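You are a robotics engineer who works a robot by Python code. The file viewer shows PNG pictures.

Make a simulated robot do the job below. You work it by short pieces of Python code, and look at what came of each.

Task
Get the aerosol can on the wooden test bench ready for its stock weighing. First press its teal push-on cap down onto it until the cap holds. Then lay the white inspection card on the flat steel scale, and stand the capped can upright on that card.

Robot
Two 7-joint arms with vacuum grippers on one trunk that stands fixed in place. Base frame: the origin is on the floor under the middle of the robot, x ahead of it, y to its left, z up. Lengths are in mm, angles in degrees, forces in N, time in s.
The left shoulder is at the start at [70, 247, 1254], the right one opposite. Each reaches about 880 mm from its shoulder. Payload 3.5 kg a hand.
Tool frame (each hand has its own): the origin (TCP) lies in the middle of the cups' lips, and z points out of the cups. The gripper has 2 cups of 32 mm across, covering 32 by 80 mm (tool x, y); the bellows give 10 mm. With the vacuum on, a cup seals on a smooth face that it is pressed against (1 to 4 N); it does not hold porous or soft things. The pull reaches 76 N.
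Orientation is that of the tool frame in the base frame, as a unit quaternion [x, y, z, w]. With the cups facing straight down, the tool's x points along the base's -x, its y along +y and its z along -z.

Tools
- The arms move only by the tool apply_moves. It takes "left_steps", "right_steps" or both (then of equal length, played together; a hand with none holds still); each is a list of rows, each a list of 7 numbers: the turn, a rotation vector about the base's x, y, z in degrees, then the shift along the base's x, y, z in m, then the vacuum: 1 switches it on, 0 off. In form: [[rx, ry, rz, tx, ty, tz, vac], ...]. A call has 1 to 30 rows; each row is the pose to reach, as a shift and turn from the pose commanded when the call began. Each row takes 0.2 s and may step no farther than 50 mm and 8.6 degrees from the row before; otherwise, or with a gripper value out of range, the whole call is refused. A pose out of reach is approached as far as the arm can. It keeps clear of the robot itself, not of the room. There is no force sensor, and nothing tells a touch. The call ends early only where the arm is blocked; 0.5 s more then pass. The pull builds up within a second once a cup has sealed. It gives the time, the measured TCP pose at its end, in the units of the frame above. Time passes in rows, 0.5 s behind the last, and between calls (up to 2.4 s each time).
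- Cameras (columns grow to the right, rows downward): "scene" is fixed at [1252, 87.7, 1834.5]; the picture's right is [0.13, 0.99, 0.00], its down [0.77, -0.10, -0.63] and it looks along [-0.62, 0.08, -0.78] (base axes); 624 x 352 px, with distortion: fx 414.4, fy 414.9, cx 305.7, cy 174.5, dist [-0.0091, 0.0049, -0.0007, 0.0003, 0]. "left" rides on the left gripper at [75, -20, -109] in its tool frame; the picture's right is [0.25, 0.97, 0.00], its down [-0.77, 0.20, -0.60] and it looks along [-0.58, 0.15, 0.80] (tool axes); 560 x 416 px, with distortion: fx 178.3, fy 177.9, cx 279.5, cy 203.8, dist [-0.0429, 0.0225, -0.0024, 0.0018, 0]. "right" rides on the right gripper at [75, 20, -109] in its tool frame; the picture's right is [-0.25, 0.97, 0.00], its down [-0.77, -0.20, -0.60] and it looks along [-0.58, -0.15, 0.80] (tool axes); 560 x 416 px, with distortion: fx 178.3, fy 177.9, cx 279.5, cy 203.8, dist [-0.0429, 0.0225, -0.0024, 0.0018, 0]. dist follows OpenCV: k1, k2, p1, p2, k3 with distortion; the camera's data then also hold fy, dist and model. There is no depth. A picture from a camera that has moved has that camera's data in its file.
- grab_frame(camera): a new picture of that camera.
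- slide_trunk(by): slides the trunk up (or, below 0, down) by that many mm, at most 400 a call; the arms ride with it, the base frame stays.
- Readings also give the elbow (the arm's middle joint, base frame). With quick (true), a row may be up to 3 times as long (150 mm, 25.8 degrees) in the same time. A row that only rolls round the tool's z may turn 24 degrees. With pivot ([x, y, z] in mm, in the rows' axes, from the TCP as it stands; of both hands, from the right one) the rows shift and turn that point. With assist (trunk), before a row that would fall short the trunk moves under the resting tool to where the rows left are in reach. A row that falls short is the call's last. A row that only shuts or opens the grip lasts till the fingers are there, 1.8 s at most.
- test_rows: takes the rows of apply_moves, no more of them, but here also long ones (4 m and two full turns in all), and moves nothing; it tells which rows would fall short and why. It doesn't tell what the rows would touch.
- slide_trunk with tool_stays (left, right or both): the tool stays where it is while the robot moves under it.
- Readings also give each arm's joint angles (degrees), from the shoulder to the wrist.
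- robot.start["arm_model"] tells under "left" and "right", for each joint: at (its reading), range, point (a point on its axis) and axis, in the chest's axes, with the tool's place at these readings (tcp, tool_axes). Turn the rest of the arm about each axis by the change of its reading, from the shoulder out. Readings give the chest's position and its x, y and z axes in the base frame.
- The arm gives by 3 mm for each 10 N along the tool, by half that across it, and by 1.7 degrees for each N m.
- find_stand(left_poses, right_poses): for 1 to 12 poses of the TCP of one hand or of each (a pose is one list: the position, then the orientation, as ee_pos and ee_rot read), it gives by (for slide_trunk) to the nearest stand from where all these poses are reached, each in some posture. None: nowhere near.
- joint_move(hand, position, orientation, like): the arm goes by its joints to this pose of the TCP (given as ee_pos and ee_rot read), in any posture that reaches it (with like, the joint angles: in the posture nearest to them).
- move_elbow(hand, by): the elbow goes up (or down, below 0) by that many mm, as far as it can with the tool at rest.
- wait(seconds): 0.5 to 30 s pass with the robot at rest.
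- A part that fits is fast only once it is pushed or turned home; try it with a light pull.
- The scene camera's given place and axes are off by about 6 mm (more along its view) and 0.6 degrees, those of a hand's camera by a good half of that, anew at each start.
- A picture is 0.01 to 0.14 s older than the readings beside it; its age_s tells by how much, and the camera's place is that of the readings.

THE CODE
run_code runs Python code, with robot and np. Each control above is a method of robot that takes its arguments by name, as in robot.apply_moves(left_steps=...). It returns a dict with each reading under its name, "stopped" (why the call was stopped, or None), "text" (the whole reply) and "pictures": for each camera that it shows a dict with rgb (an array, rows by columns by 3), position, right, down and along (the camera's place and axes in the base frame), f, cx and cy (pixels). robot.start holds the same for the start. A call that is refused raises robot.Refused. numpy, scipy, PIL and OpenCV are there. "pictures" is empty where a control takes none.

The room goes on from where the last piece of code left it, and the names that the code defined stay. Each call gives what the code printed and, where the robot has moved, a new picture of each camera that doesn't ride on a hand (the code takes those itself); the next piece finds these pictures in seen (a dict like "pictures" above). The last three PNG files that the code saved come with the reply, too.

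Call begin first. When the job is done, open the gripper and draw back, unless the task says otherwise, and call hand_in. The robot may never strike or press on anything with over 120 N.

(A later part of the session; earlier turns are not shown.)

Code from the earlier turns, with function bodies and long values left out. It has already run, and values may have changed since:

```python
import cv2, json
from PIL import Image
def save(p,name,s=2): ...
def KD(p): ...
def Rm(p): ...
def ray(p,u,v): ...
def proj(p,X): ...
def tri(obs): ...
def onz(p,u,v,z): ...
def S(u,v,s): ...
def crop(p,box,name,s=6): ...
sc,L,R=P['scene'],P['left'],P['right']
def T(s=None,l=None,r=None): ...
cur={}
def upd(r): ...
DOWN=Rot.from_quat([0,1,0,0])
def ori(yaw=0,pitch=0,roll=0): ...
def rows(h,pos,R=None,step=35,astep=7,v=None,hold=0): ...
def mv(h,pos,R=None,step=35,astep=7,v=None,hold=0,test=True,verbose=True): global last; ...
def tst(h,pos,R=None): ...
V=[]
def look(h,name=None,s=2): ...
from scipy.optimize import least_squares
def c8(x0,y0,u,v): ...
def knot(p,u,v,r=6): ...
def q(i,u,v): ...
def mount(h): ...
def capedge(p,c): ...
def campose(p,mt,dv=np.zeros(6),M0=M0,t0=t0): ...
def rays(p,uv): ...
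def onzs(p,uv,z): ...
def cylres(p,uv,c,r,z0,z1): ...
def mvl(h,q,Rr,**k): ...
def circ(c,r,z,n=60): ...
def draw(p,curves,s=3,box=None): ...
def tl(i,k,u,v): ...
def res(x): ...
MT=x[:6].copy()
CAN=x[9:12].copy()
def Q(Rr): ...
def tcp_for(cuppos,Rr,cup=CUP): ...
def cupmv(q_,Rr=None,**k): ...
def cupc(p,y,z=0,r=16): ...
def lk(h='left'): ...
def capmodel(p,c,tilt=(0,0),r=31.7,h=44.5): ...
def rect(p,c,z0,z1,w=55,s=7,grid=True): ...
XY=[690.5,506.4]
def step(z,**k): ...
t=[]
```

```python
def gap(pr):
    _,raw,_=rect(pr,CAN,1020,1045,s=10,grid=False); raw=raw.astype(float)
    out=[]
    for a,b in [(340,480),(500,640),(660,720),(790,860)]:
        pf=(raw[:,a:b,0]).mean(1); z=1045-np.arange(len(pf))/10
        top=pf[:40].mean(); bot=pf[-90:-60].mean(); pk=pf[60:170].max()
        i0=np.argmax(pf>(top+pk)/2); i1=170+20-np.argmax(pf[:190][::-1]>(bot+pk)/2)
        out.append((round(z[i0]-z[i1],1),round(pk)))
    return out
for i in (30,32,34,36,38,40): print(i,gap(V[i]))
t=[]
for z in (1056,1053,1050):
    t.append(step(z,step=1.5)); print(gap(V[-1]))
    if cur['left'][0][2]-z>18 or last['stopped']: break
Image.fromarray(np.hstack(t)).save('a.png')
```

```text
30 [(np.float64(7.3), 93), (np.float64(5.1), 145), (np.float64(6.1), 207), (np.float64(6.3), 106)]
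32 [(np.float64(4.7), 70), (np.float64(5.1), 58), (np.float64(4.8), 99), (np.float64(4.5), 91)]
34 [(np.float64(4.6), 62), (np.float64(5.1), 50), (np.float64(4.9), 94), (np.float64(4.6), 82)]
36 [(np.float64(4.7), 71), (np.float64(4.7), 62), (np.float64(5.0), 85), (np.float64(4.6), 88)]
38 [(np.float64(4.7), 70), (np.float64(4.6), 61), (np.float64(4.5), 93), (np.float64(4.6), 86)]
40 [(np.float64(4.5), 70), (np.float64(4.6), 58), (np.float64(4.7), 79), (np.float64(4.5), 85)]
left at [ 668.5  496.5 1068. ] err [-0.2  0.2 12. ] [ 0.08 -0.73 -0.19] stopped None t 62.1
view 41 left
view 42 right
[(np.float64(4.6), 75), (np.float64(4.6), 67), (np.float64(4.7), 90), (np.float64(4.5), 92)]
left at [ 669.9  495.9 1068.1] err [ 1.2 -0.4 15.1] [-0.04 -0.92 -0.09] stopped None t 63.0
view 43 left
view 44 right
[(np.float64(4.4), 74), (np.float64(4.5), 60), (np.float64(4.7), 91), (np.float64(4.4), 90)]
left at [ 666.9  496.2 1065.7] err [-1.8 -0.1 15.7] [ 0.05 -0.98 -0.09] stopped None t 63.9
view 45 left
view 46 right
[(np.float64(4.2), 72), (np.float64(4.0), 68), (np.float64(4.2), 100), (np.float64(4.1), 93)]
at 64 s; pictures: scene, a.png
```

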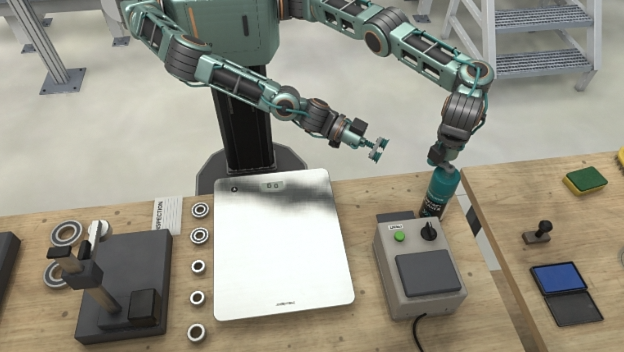

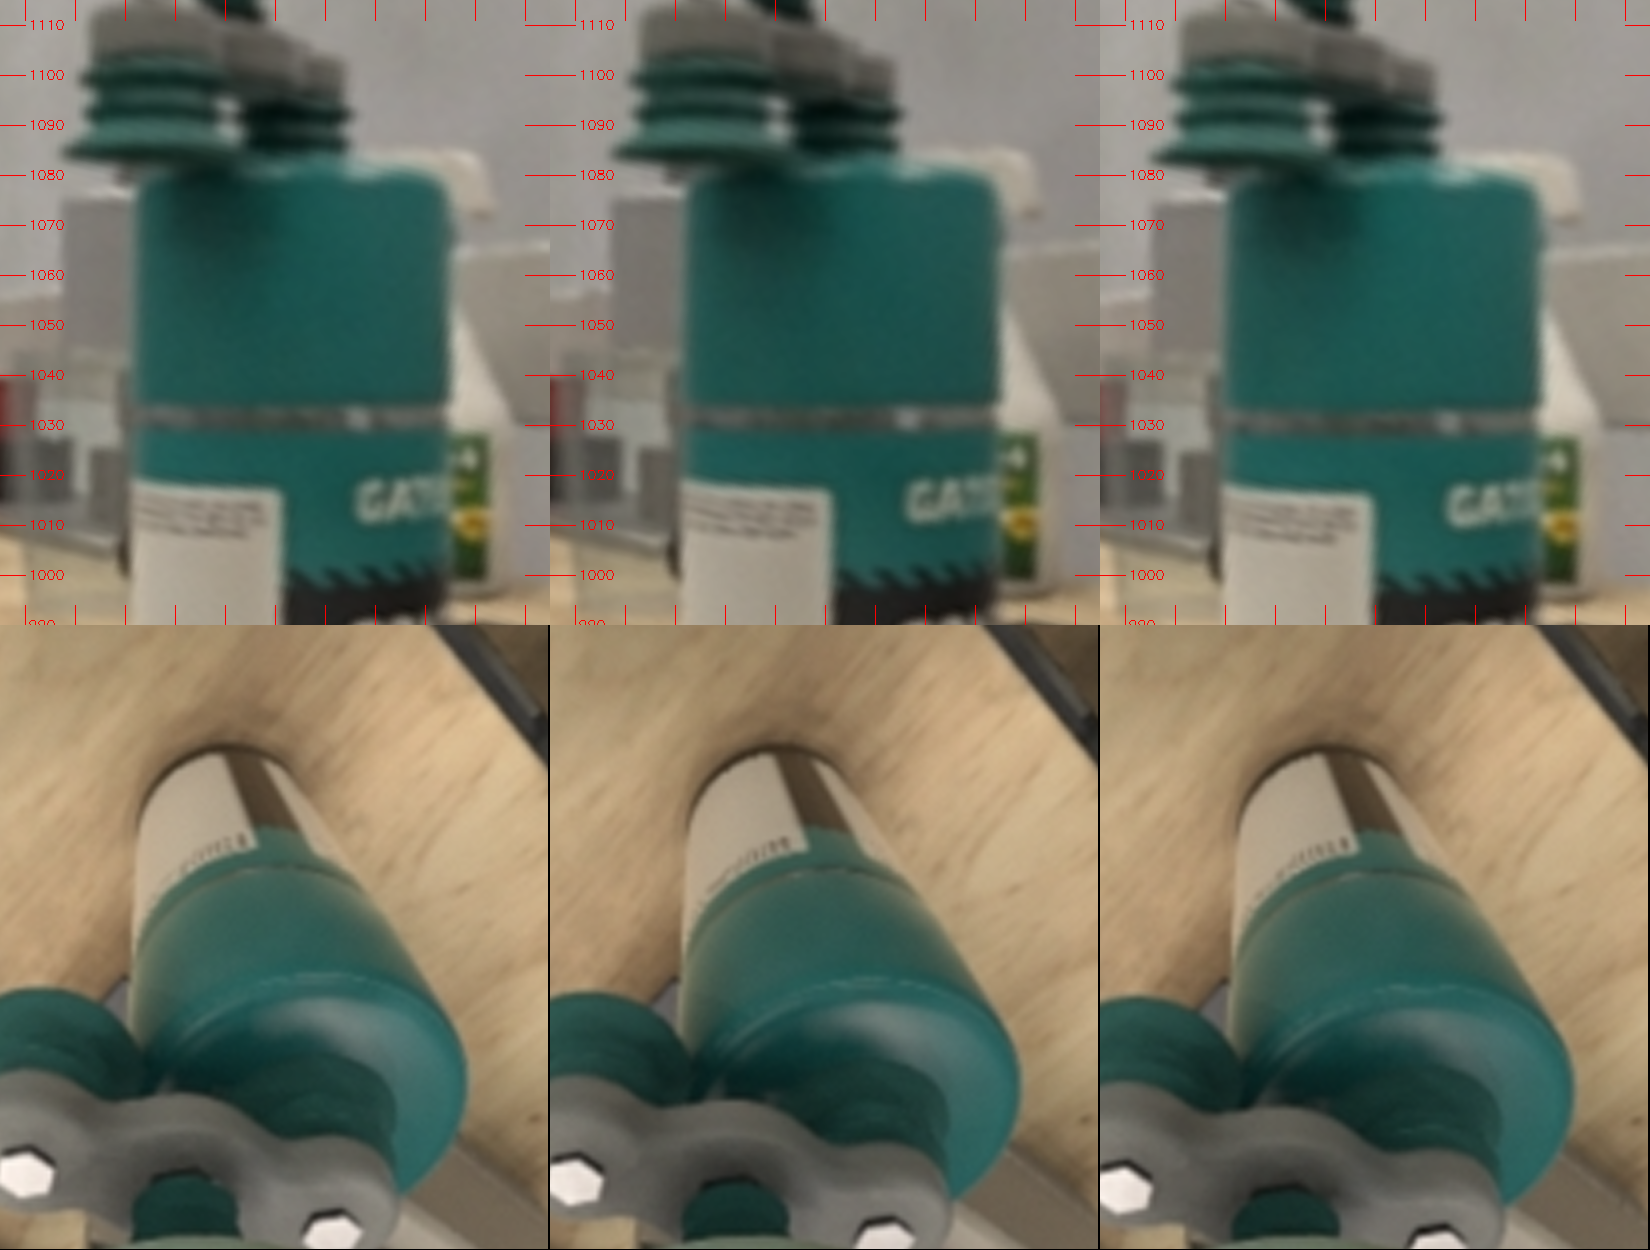

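```python
t=[]
for z in (1072,1077,1083):
    t.append(step(z,step=2,hold=3)); print(gap(V[-1]))
Image.fromarray(np.hstack(t)).save('a.png')
```

```text
left at [ 670.9  498.8 1072.2] err [2.2 2.5 0.2] [-0.28 -0.23 -0.25] stopped None t 66.8
view 47 left
view 48 right
[(np.float64(5.1), 65), (np.float64(5.1), 56), (np.float64(5.3), 101), (np.float64(4.6), 91)]
left at [ 670.5  498.1 1076.6] err [ 1.8  1.8 -0.4] [-0.25  0.03 -0.25] stopped None t 68.1
view 49 left
view 50 right
[(np.float64(2.6), 110), (np.float64(18.4), 45), (np.float64(18.4), 53), (np.float64(15.9), 98)]
left at [ 671.5  499.7 1082.8] err [ 2.8  3.4 -0.2] [-0.28 -0.23 -0.25] stopped None t 70.0
view 51 left
view 52 right
[(np.float64(2.8), 154), (np.float64(5.4), 76), (np.float64(16.9), 62), (np.float64(6.3), 104)]
at 70 s; pictures: scene, a.png
```

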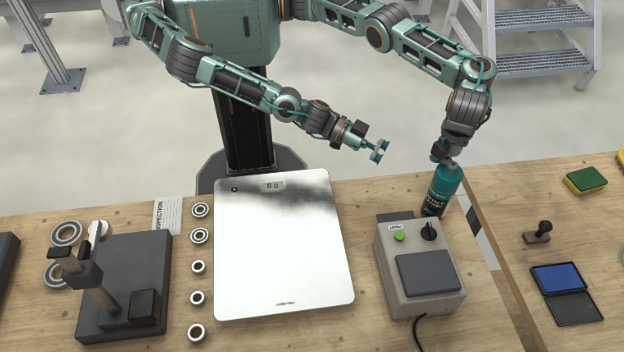

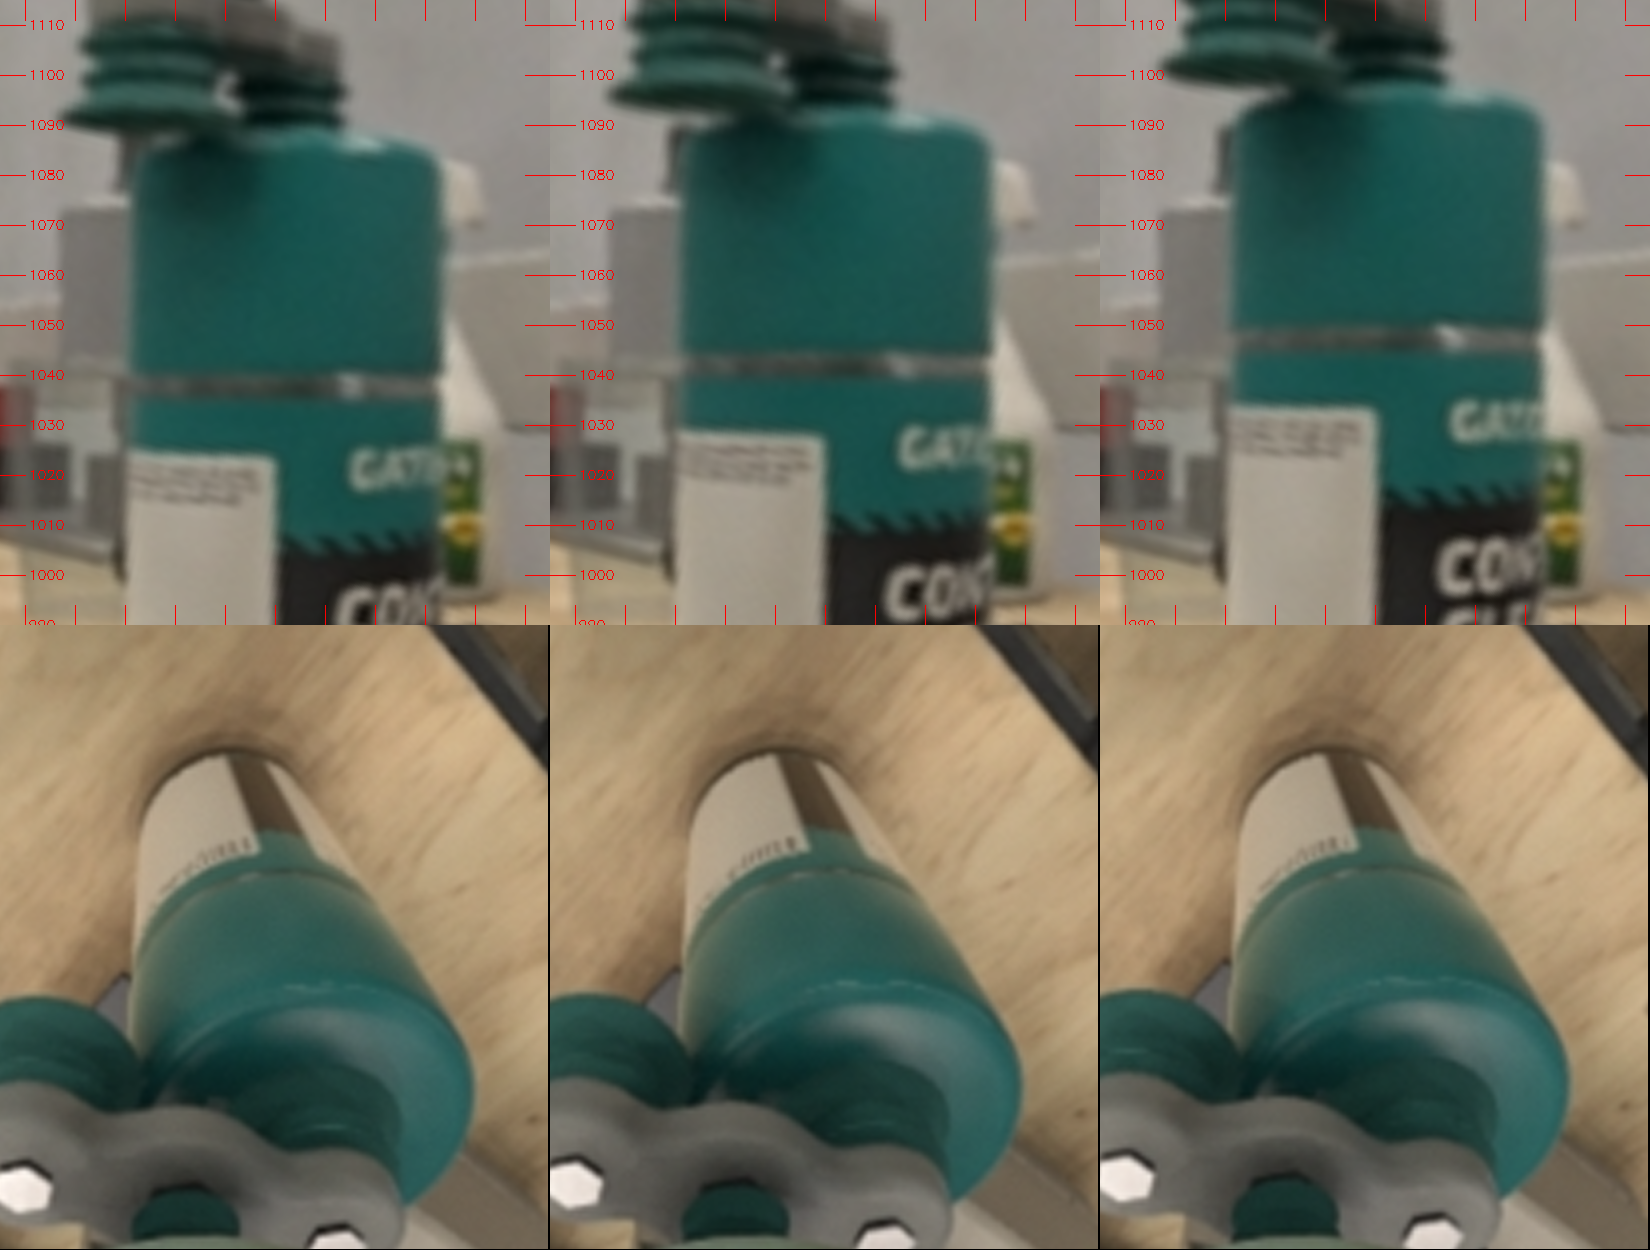

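```python
t=[step(1066,step=2)]
cupmv(XY+[1066],v=0,hold=5)
t.append(step(1085,step=3)); print(gap(V[-1]))
t.append(step(1130,step=10)); print(gap(V[-1]))
Image.fromarray(np.hstack(t)).save('a.png')
```

```text
left at [ 670.2  498.6 1069.6] err [1.5 2.3 3.6] [-0.28 -0.23 -0.25] stopped None t 72.3
view 53 left
view 54 right
left at [ 666.7  496.5 1069.4] err [-2.   0.2  3.4] [-0.12 -0.19 -0.09] stopped None t 73.9
left at [ 669.4  497.6 1084.8] err [ 0.7  1.3 -0.2] [-0.18 -0.29 -0.25] stopped None t 76.4
view 55 left
view 56 right
[(np.float64(4.6), 66), (np.float64(4.6), 58), (np.float64(4.4), 83), (np.float64(4.3), 88)]
left at [ 668.8  496.9 1131.3] err [0.1 0.6 1.3] [-0.18 -0.29 -0.25] stopped None t 77.9
view 57 left
view 58 right
[(np.float64(4.5), 75), (np.float64(4.6), 64), (np.float64(4.6), 89), (np.float64(4.2), 98)]
at 78 s; pictures: scene, a.png
```

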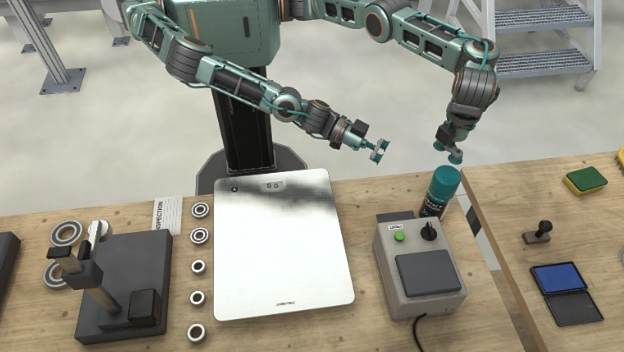

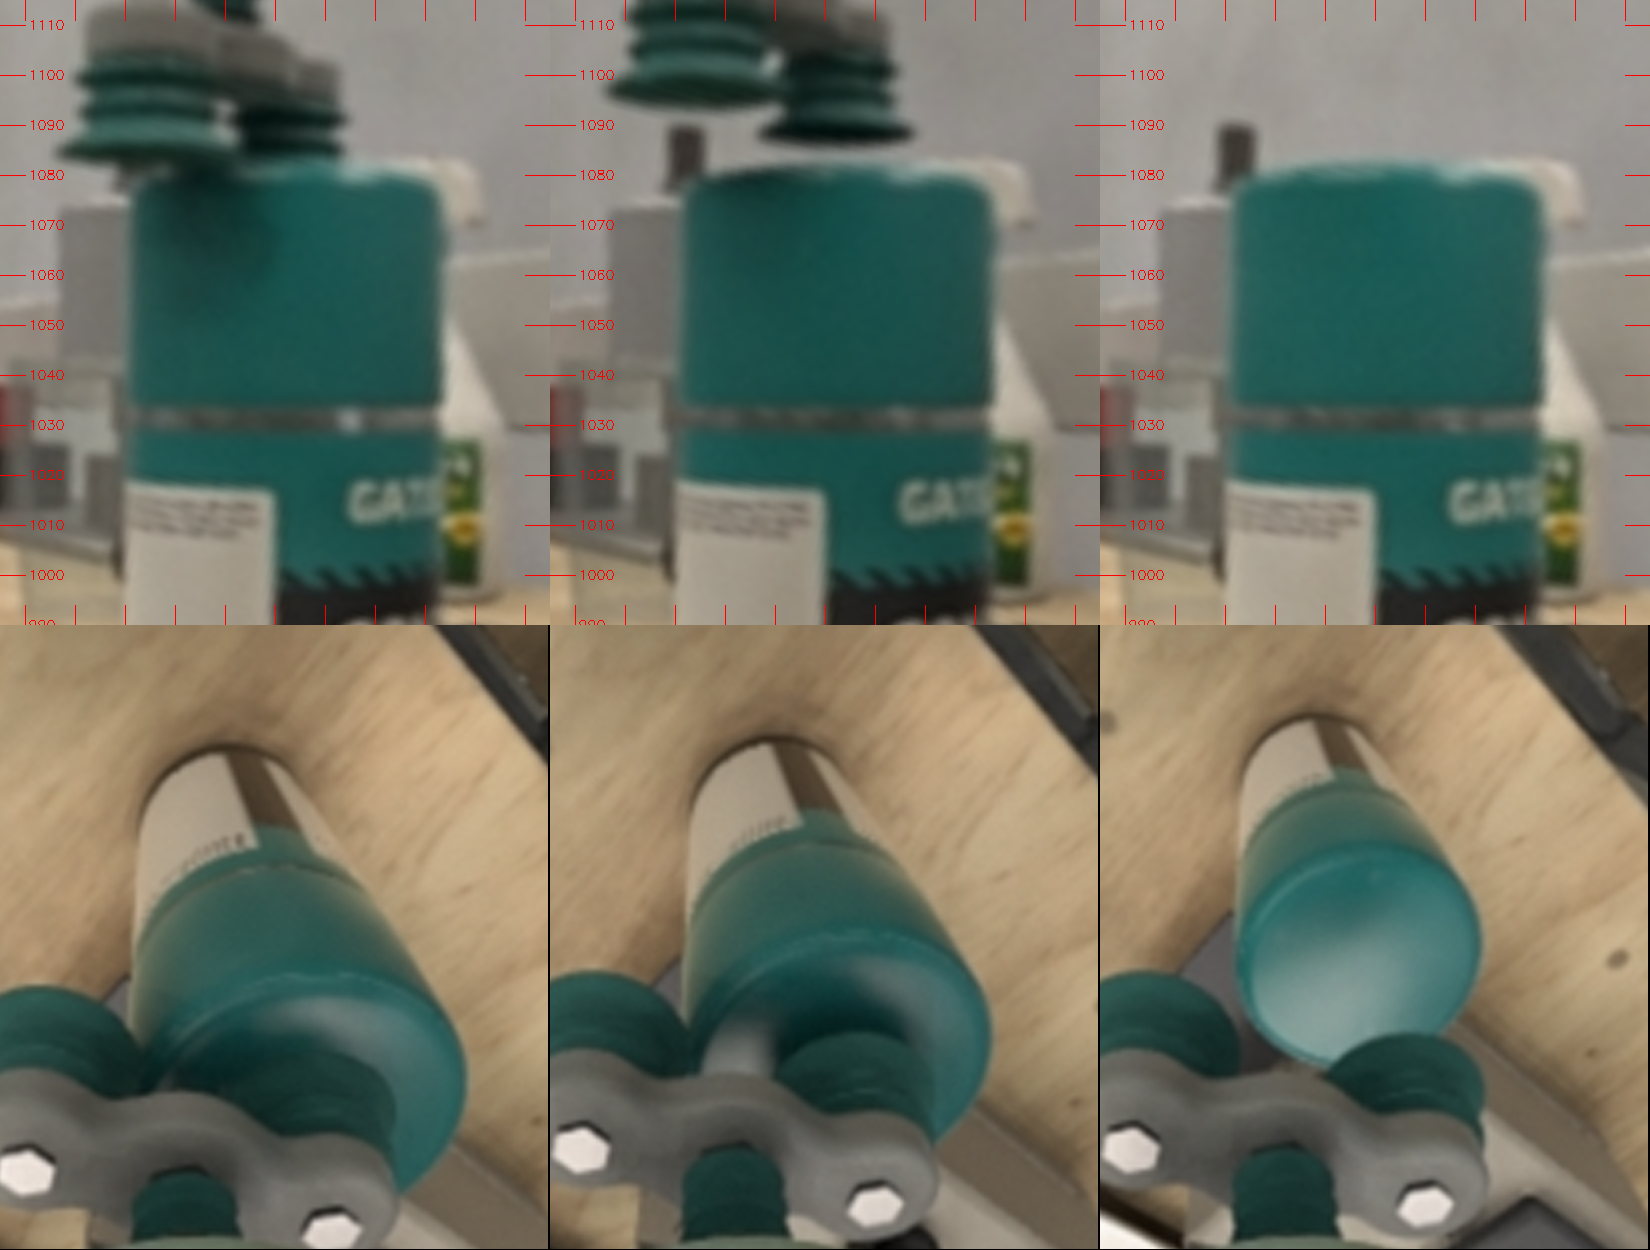

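```python
cupmv([660,490,1160],step=20)
print('dial',T((305,680),None,(423,541)))
print('block corner',T((503,688),None,None) if False else onz(sc,*S(503,688,3),950))
mvl('right',[500,60,1200],ori(0,-20))
p=mvl('right',[540,-170,1180],DOWN)
save(p,'a.png',3)
```

```text
left at [ 638.1  481.  1160.2] err [-0.1  1.1  0.2] [ 0.04 -0.16 -0.09] stopped None t 79.0
dial (array([ 758.2, -264.9, 1119.5]), [2.8, 2.8])
block corner [ 672.9 -180.7  950. ]
right at [ 497.8   61.2 1201.5] err [-2.2  1.2  1.5] [-0.09 -0.15 -0.13] stopped None t 82.2
view 59 right
right at [ 540.3 -171.  1180.7] err [ 0.3 -1.   0.7] [-0.11  0.    0.11] stopped None t 84.4
view 60 right
at 84 s; pictures: scene, a.png
```

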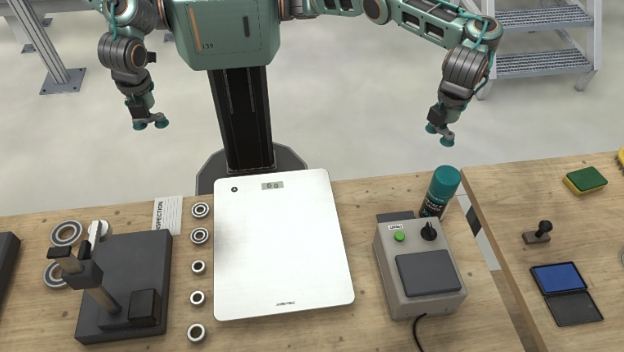

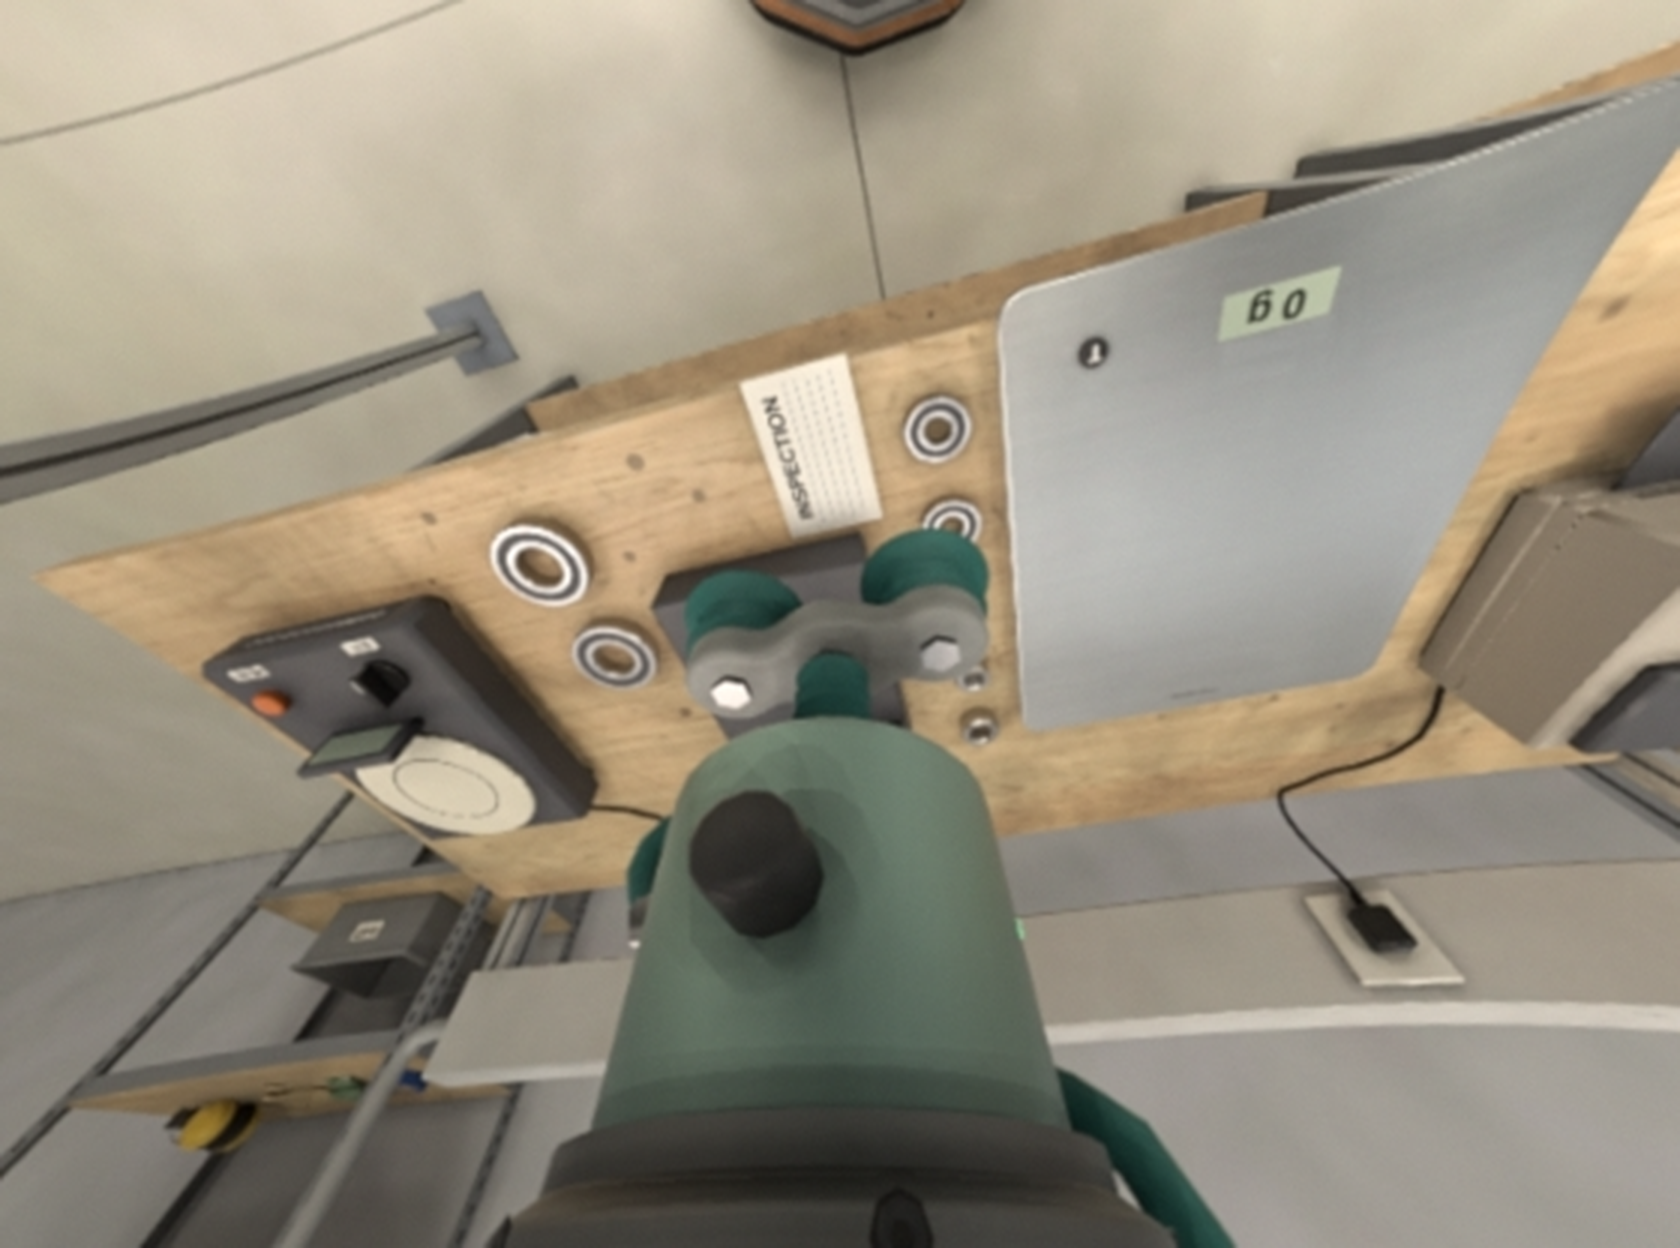

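```python
ims=[]
for q_,Rr in [([590,-195,1060],ori(0)),([595,-195,1040],ori(-50)),([595,-190,1040],ori(50)),([598,-199,1020],ori(90))]:
    p=mvl('right',q_,Rr)
    ims.append(p['rgb'] if p else np.zeros((416,560,3),np.uint8))
Image.fromarray(np.vstack([np.hstack(ims[:2]),np.hstack(ims[2:])])).resize((1680,1248),Image.LANCZOS).save('a.png')
print(last['text'])
```

```text
right at [ 590.8 -193.  1060.3] err [0.8 2.  0.3] [-0.11 -0.11  0.23] stopped None t 86.0
view 61 right
right at [ 595.2 -196.  1039.2] err [ 0.2 -1.  -0.8] [-0.11  0.3  -0.05] stopped None t 88.0
view 62 right
right at [ 594.  -189.5 1040.6] err [-1.   0.5  0.6] [0.01 0.26 0.05] stopped None t 91.5
view 63 right
right at [ 598.1 -199.1 1020.3] err [ 0.1 -0.1  0.3] [-0.16  0.32  0.  ] stopped None t 93.2
view 64 right
time: 93.2
left_ee_pos: [638.3, 481.5, 1160.1]
left_ee_rot: [0.538, 0.843, 0.0, 0.002]
left_joint angles: [121.9, 23.2, -23.8, 32.2, -72.5, -80.6, -24.5]
left_elbow: [360.5, 400.2, 1343.6]
right_ee_pos: [598.1, -199.1, 1020.3]
right_ee_rot: [0.707, -0.707, -0.001, 0.003]
right_joint angles: [130.1, 10.0, 27.5, 88.2, 36.9, -41.0, -104.7]
right_elbow: [357.8, -297.4, 1404.2]
right joints allow a turn about the tool's z of: [290.0, -100.0]
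trunk travel left (down, up): [-693.0, 147.0]
chest position: [1.3, -0.2, 1197.9]
chest axes: [[1.0, 0.0, -0.0002], [0.0, 1.0, -0.0002], [0.0002, 0.0002, 1.0]]
at 93 s; pictures: scene, a.png
```

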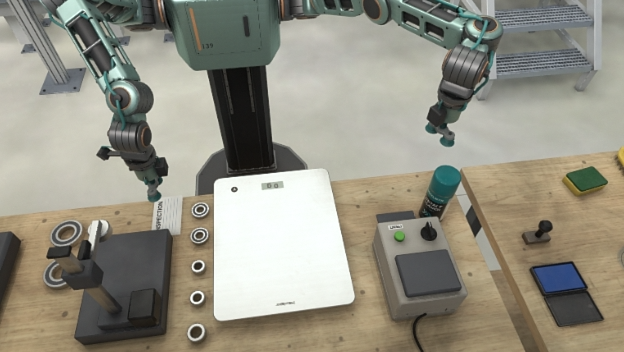

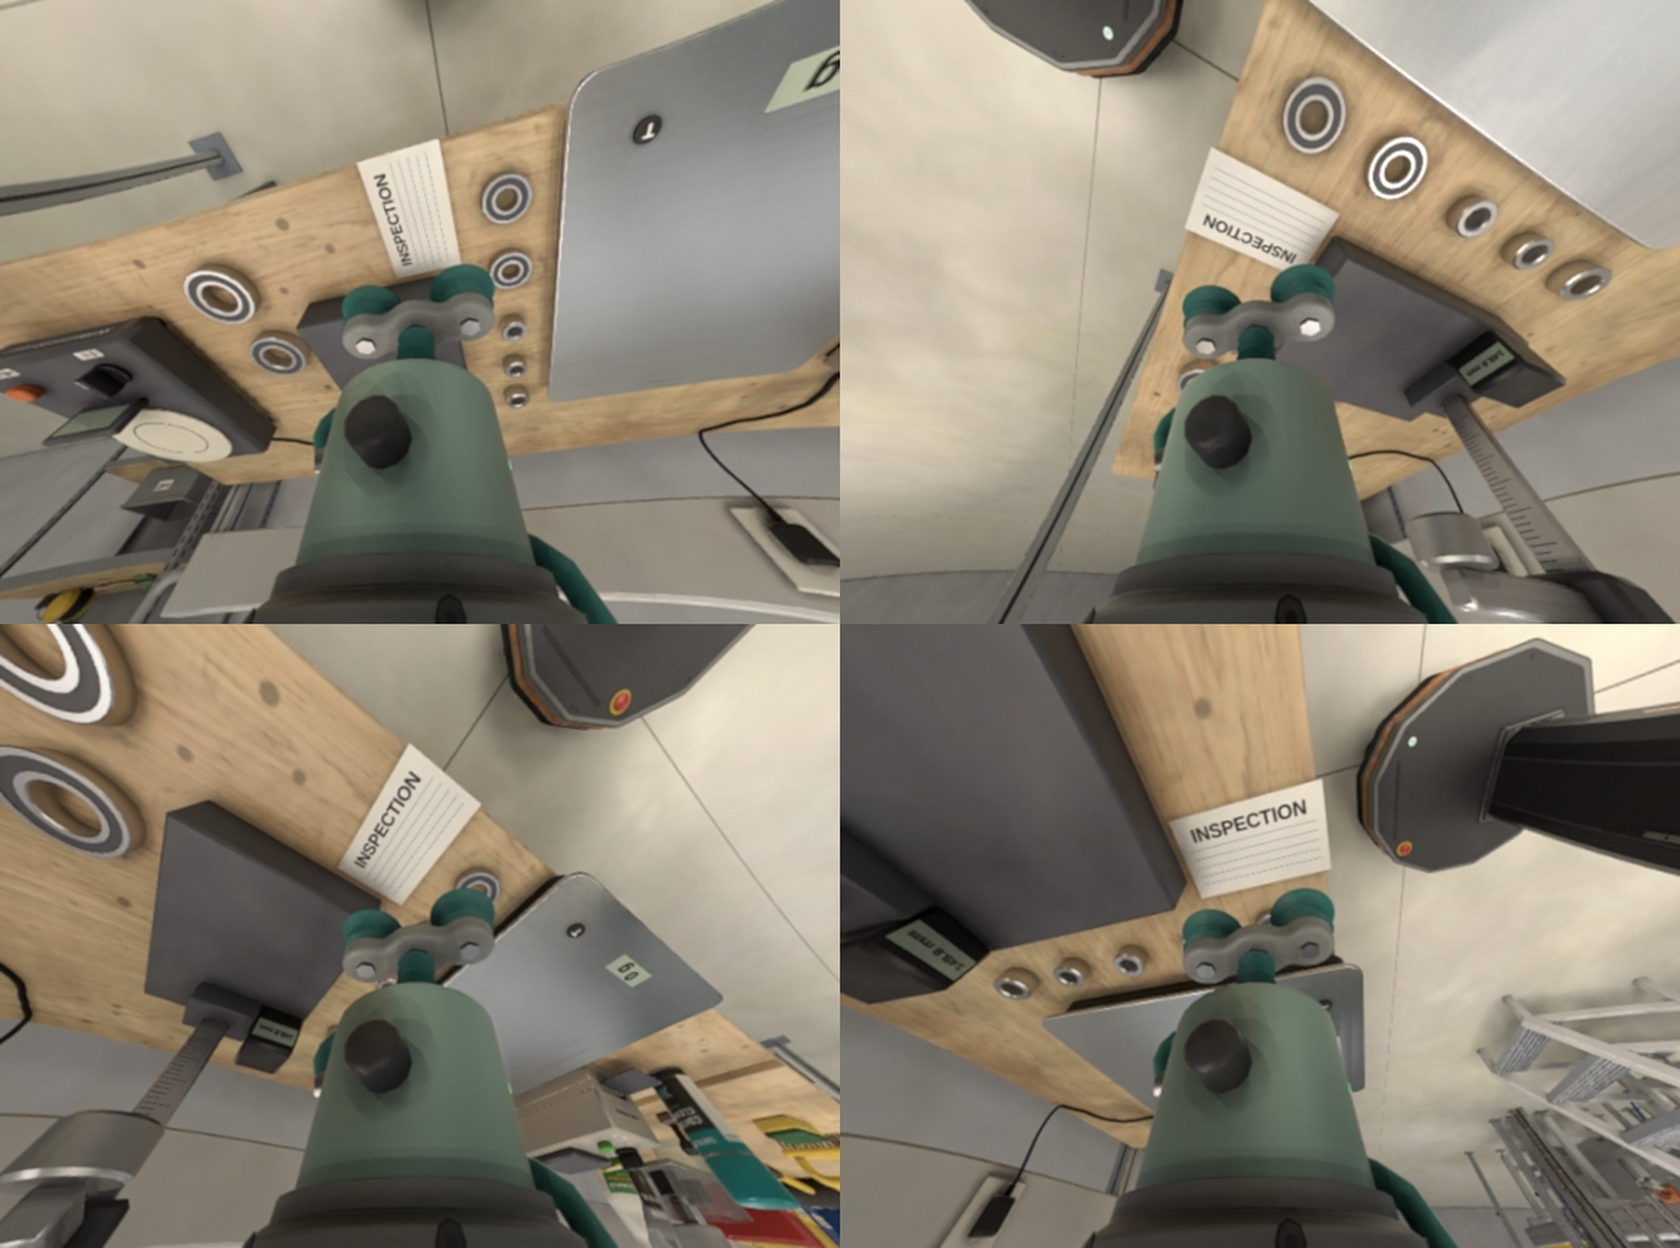

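```python
tsR,MsR=mount('right'); MR0=MsR.mean(); tR0=np.array([75,20,-109.])
def campR(p,mt,dv=np.zeros(6)): return campose(p,mt,dv,MR0,tR0)
def tq(k,u,v):
    ox,oy=[(0,0),(840,0),(0,624),(840,624)][k]; return ((u-ox+.5)/1.5-.5,(v-oy+.5)/1.5-.5)
def sub(i,uv):
    g=cv2.cvtColor(V[i]['rgb'],cv2.COLOR_RGB2GRAY); return uv
oR={'A':{60:S(740,383,3),61:tq(0,357,163),62:tq(1,1185,228),63:tq(2,410,743),64:tq(3,1322,779)},   # near, -y
    'B':{60:S(845,353,3),61:tq(0,439,139),62:tq(1,1212,148),63:tq(2,481,804),64:tq(3,1331,868)},   # near, +y
    'C':{60:S(882,517,3),62:tq(1,1339,214),63:tq(2,402,904),64:tq(3,1201,898)},
    'D':{60:S(793,537,3),61:tq(0,396,278),63:tq(2,339,866),64:tq(3,1170,822)},
    'T':{60:S(1094,352,3),61:tq(0,648,129),63:tq(2,575,930)},
    'kn':{60:knot(V[60],*S(698,495,3)),61:knot(V[61],*tq(0,329,248)),63:knot(V[63],*tq(2,299,777)),64:knot(V[64],*tq(3,1202,708),9)}}
nm=list(oR); vr=[60,61,62,63,64]; m=len(nm)
x0=np.r_[np.zeros(6),np.concatenate([tri([(V[i],*oR[k][i]) for i in oR[k]])[0] for k in nm]),np.zeros(30)]
def resR(x):
    mt=x[:6]; X=x[6:6+3*m].reshape(-1,3); dv=x[6+3*m:].reshape(-1,6)
    C={i:campR(V[i],mt,dv[j]) for j,i in enumerate(vr)}
    out=[mt[:3]/4,mt[3:]/0.5,(dv[:,:3]/0.6).ravel(),(dv[:,3:]/0.2).ravel(),[(X[5,2]-901)/1.5]]
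    for k,Xk_ in zip(nm,X):
        for i in oR[k]: out.append((proj(C[i],Xk_)[0]-oR[k][i])/0.5)
    return np.concatenate(out)
sol=least_squares(resR,x0,loss='soft_l1'); x=sol.x; MTR=x[:6].copy()
XC=x[6:6+3*m].reshape(-1,3); print(MTR,'\n',XC,sol.cost,len(sol.fun)); print('centre',XC[:4].mean(0))
p=V[64]
Image.fromarray(draw(campR(p,MTR),[(cupc(p,24),(255,0,255)),(cupc(p,-24),(255,0,255)),(XC[[0,1,2,3,0]],(255,0,0))],6,(190,80,370,250))).save('a.png')
tst('right',[598,-199,895],ori(90))
for yaw in (90,45,0):
    print(robot.find_stand(right_poses=[[690,90,z]+Q(ori(yaw)) for z in (935,1000)])['text'])
```

```text
[ 3.64  1.71  0.65 -0.2  -0.21 -0.14] 
 [[ 538.13 -236.46  902.1 ]
 [ 538.74 -162.13  901.23]
 [ 663.62 -162.49  900.69]
 [ 660.22 -237.36  905.13]
 [ 567.93  -13.72  936.64]
 [ 609.37 -297.93  901.08]] 6.019893913322982 87
centre [ 600.18 -199.61  902.29]
every row is in reach
by: None
by: None
by: None
at 93 s; pictures: scene, a.png
```

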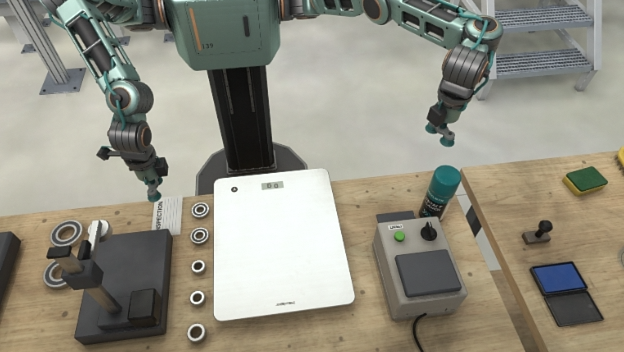

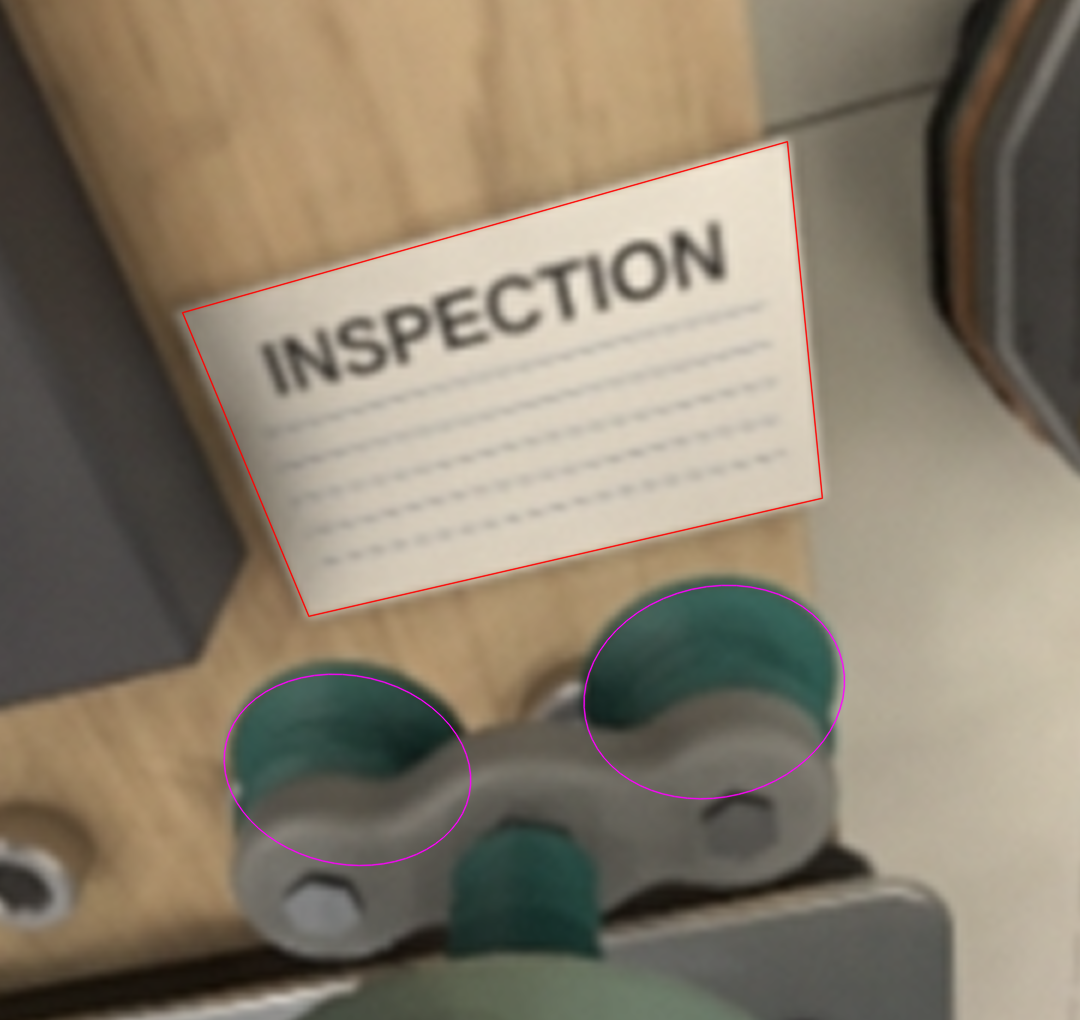

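```python
for q_ in [(662,72),(655,80),(670,60),(650,88)]:
    print(q_,robot.find_stand(right_poses=[[*q_,z]+Q(ori(90)) for z in (932,990)])['text'])
mv('right',[589,-199.6,915],ori(90),step=20,hold=1)
p0=lk('right')
mv('right',[589,-199.6,898],step=3,hold=1)
p1=lk('right')
mv('right',[589,-199.6,898],v=1,hold=5)
mv('right',[589,-199.6,925],step=4,hold=1)
p2=lk('right')
t=[draw(campR(p,MTR),[(XC[[0,1,2,3,0]],(255,0,0))],3,(170,90,400,300)) for p in (p0,p1,p2)]
Image.fromarray(np.hstack(t)).save('a.png')
```

```text
(662, 72) by: None
(655, 80) by: None
(670, 60) by: None
(650, 88) by: None
right at [ 590.3 -199.4  914.9] err [ 1.3  0.2 -0.1] [-0.16  0.16 -0.08] stopped None t 95.0
view 65 right
right at [ 588.6 -199.7  897.8] err [-0.4 -0.1 -0.2] [-0.16  0.16 -0.08] stopped None t 96.4
view 66 right
right at [ 588.6 -199.5  897.5] err [-0.4  0.1 -0.5] [-0.16  0.16 -0.08] stopped None t 98.2
right at [ 587.7 -199.9  924.3] err [-1.3 -0.3 -0.7] [-0.16  0.16 -0.08] stopped None t 100.0
view 67 right
at 100 s; pictures: scene
```

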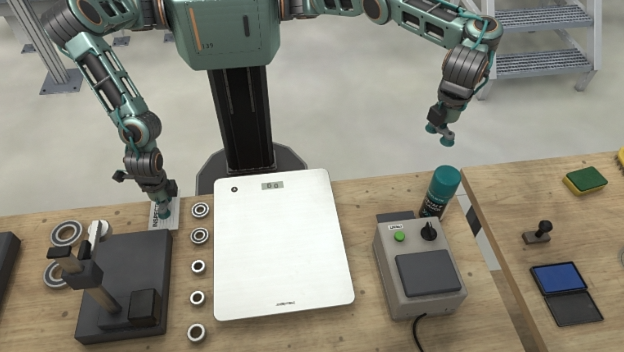

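```python
Image.fromarray(np.hstack(t)).resize((1656,504)).save('a.png')
mv('right',[589,-199.6,1000],step=12,hold=1)
p=lk('right'); save(p,'b.png',2)
for q_ in [(662,72),(655,80),(670,60),(650,60),(640,70),(660,40),(640,50)]:
    print(q_,robot.find_stand(right_poses=[[*q_,z]+Q(ori(90)) for z in (932,990)])['text'],end=' | ')
    tst('right',[*q_,990],ori(90))
```

```text
right at [ 586.7 -199.8  999.8] err [-2.3 -0.2 -0.2] [-0.16  0.16 -0.08] stopped None t 101.8
view 68 right
(662, 72) by: None | right hand would fall short: row 9 (row 9: joint 2 at its end (1 is at the shoulder); short by 32.0 mm and 0.0 degrees; the last pose is in reach with the trunk moved by -50.0 mm; with assist the robot looks for a place from which the rows are in reach)
(655, 80) by: None | right hand would fall short: row 9 (row 9: joint 2 at its end (1 is at the shoulder); short by 35.0 mm and 0.0 degrees; no clear posture reaches the last pose from here; it does with the tool turned by [11.0, -11.0, 0.0] degrees about the base axes; with assist the robot looks for a place from which the rows are in reach)
(670, 60) by: None | right hand would fall short: row 8 (row 8: the arm would meet the robot's body; short by 25.0 mm and 0.0 degrees; another posture of the arm reaches the last pose; with assist the robot looks for a place from which the rows are in reach)
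(650, 60) by: None | right hand would fall short: row 8 (row 8: the arm would meet the robot's body; short by 14.0 mm and 0.0 degrees; another posture of the arm reaches the last pose; with assist the robot looks for a place from which the rows are in reach)
(640, 70) by: None | right hand would fall short: row 8 (row 8: the arm would meet the robot's body; short by 18.0 mm and 0.0 degrees; another posture of the arm reaches the last pose; with assist the robot looks for a place from which the rows are in reach)
(660, 40) by: None | every row is in reach
(640, 50) by: 0.0 | every row is in reach
at 102 s; pictures: scene, a.png, b.png
```

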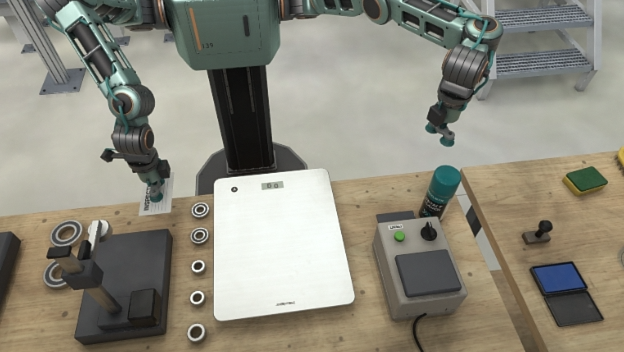

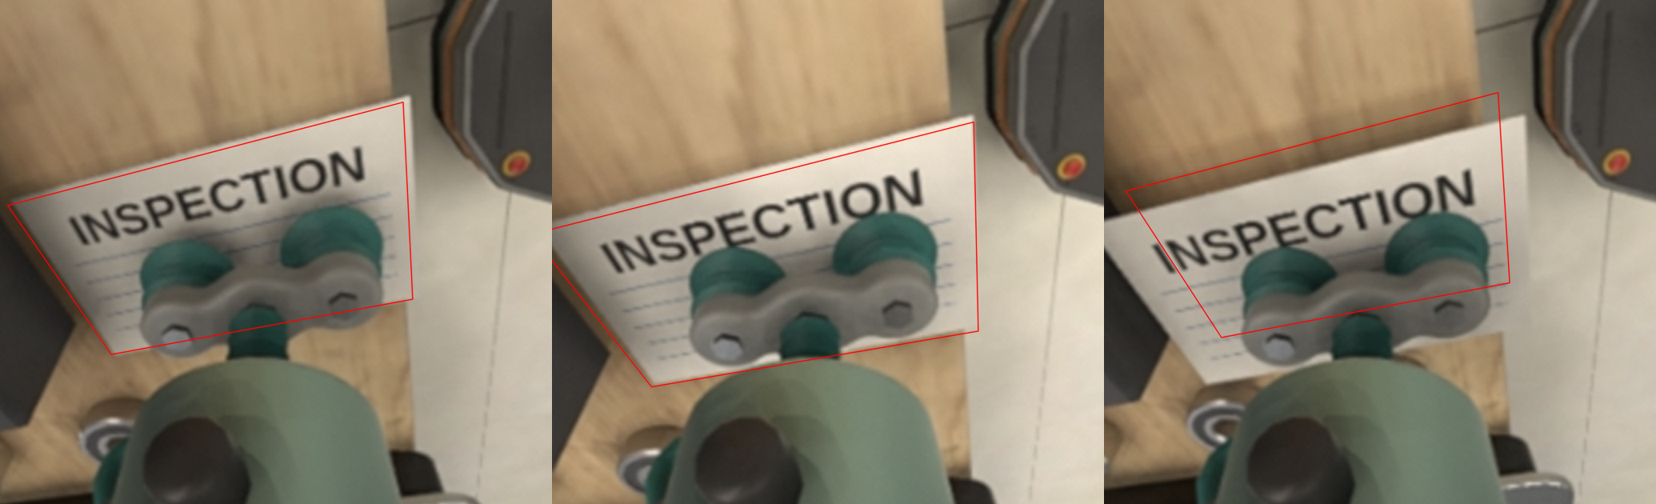

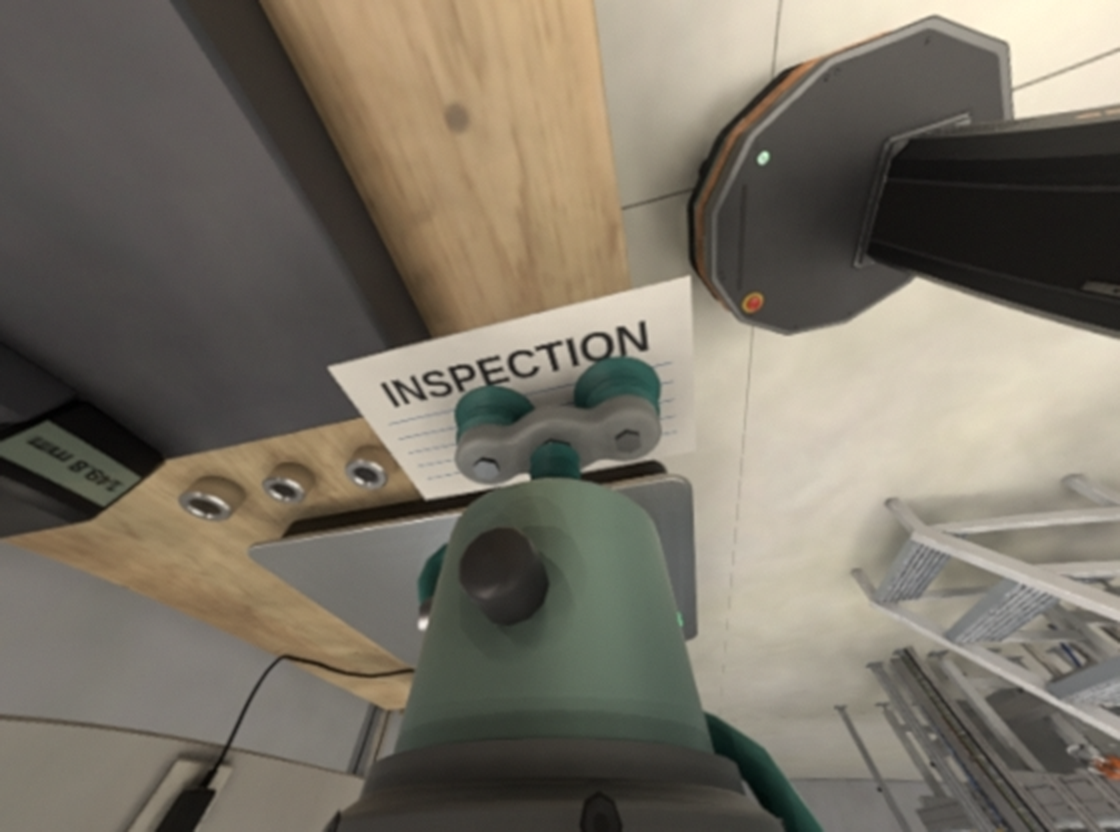

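```python
mv('right',[600,-100,995],step=15)
mv('right',[650,35,985],step=15,hold=1)
print(last['text'])
for q_ in [(665,45),(660,55),(655,65),(670,40),(675,30)]:
    for z in (985,933):
        print(q_,z,end=' '); tst('right',[*q_,z],ori(90))
```

```text
right at [600.  -99.  995.6] err [0.  1.  0.6] [-0.16  0.16 -0.08] stopped None t 103.7
right at [649.5  35.1 985.5] err [-0.5  0.1  0.5] [-0.16  0.16 -0.08] stopped None t 106.3
time: 106.3
left_ee_pos: [639.3, 480.5, 1160.3]
left_ee_rot: [0.538, 0.843, 0.001, 0.001]
left_joint angles: [121.8, 23.1, -23.9, 32.2, -72.6, -80.4, -24.4]
left_elbow: [360.5, 400.2, 1343.6]
right_ee_pos: [649.5, 35.1, 985.5]
right_ee_rot: [-0.707, 0.708, 0.0, -0.002]
right_joint angles: [112.3, -21.1, 27.1, 48.1, 35.4, -59.0, -91.8]
right_elbow: [384.5, -103.6, 1298.2]
right joints allow a turn about the tool's z of: [290.0, -50.0]
trunk travel left (down, up): [-693.0, 147.0]
chest position: [1.1, -0.5, 1198.4]
chest axes: [[1.0, 0.0, -0.0001], [0.0, 1.0, 0.0002], [0.0001, -0.0002, 1.0]]
(665, 45) 985 right hand would fall short: row 1 (row 1: joint 2 at its end (1 is at the shoulder); short by 8.0 mm and 0.0 degrees; another posture of the arm reaches the last pose; with assist the robot looks for a place from which the rows are in reach)
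(665, 45) 933 right hand would fall short: row 2 (row 2: joint 2 at its end (1 is at the shoulder); short by 15.0 mm and 0.0 degrees; another posture of the arm reaches the last pose; with assist the robot looks for a place from which the rows are in reach)
(660, 55) 985 right hand would fall short: row 1 (row 1: the arm would meet the robot's body; short by 14.0 mm and 0.0 degrees; another posture of the arm reaches the last pose; with assist the robot looks for a place from which the rows are in reach)
(660, 55) 933 right hand would fall short: row 2 (row 2: joint 2 at its end (1 is at the shoulder); short by 26.0 mm and 0.0 degrees; another posture of the arm reaches the last pose; with assist the robot looks for a place from which the rows are in reach)
(655, 65) 985 right hand would fall short: row 1 (row 1: joint 2 at its end (1 is at the shoulder); short by 20.0 mm and 0.0 degrees; another posture of the arm reaches the last pose; with assist the robot looks for a place from which the rows are in reach)
(655, 65) 933 right hand would fall short: row 1, 2 (row 1: the arm would meet the robot's body; short by 5.0 mm and 0.0 degrees; another posture of the arm reaches the last pose; with assist the robot looks for a place from which the rows are in reach)
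(670, 40) 985 right hand would fall short: row 1 (row 1: the arm would meet the robot's body; short by 8.0 mm and 0.0 degrees; the last pose is in reach with the trunk moved by 50.0 mm; with assist the robot looks for a place from which the rows are in reach)
(670, 40) 933 right hand would fall short: row 2 (row 2: joint 2 at its end (1 is at the shoulder); short by 12.0 mm and 0.0 degrees; another posture of the arm reaches the last pose; with assist the robot looks for a place from which the rows are in reach)
(675, 30) 985 every row is in reach
(675, 30) 933 every row is in reach
at 106 s; pictures: scene
```

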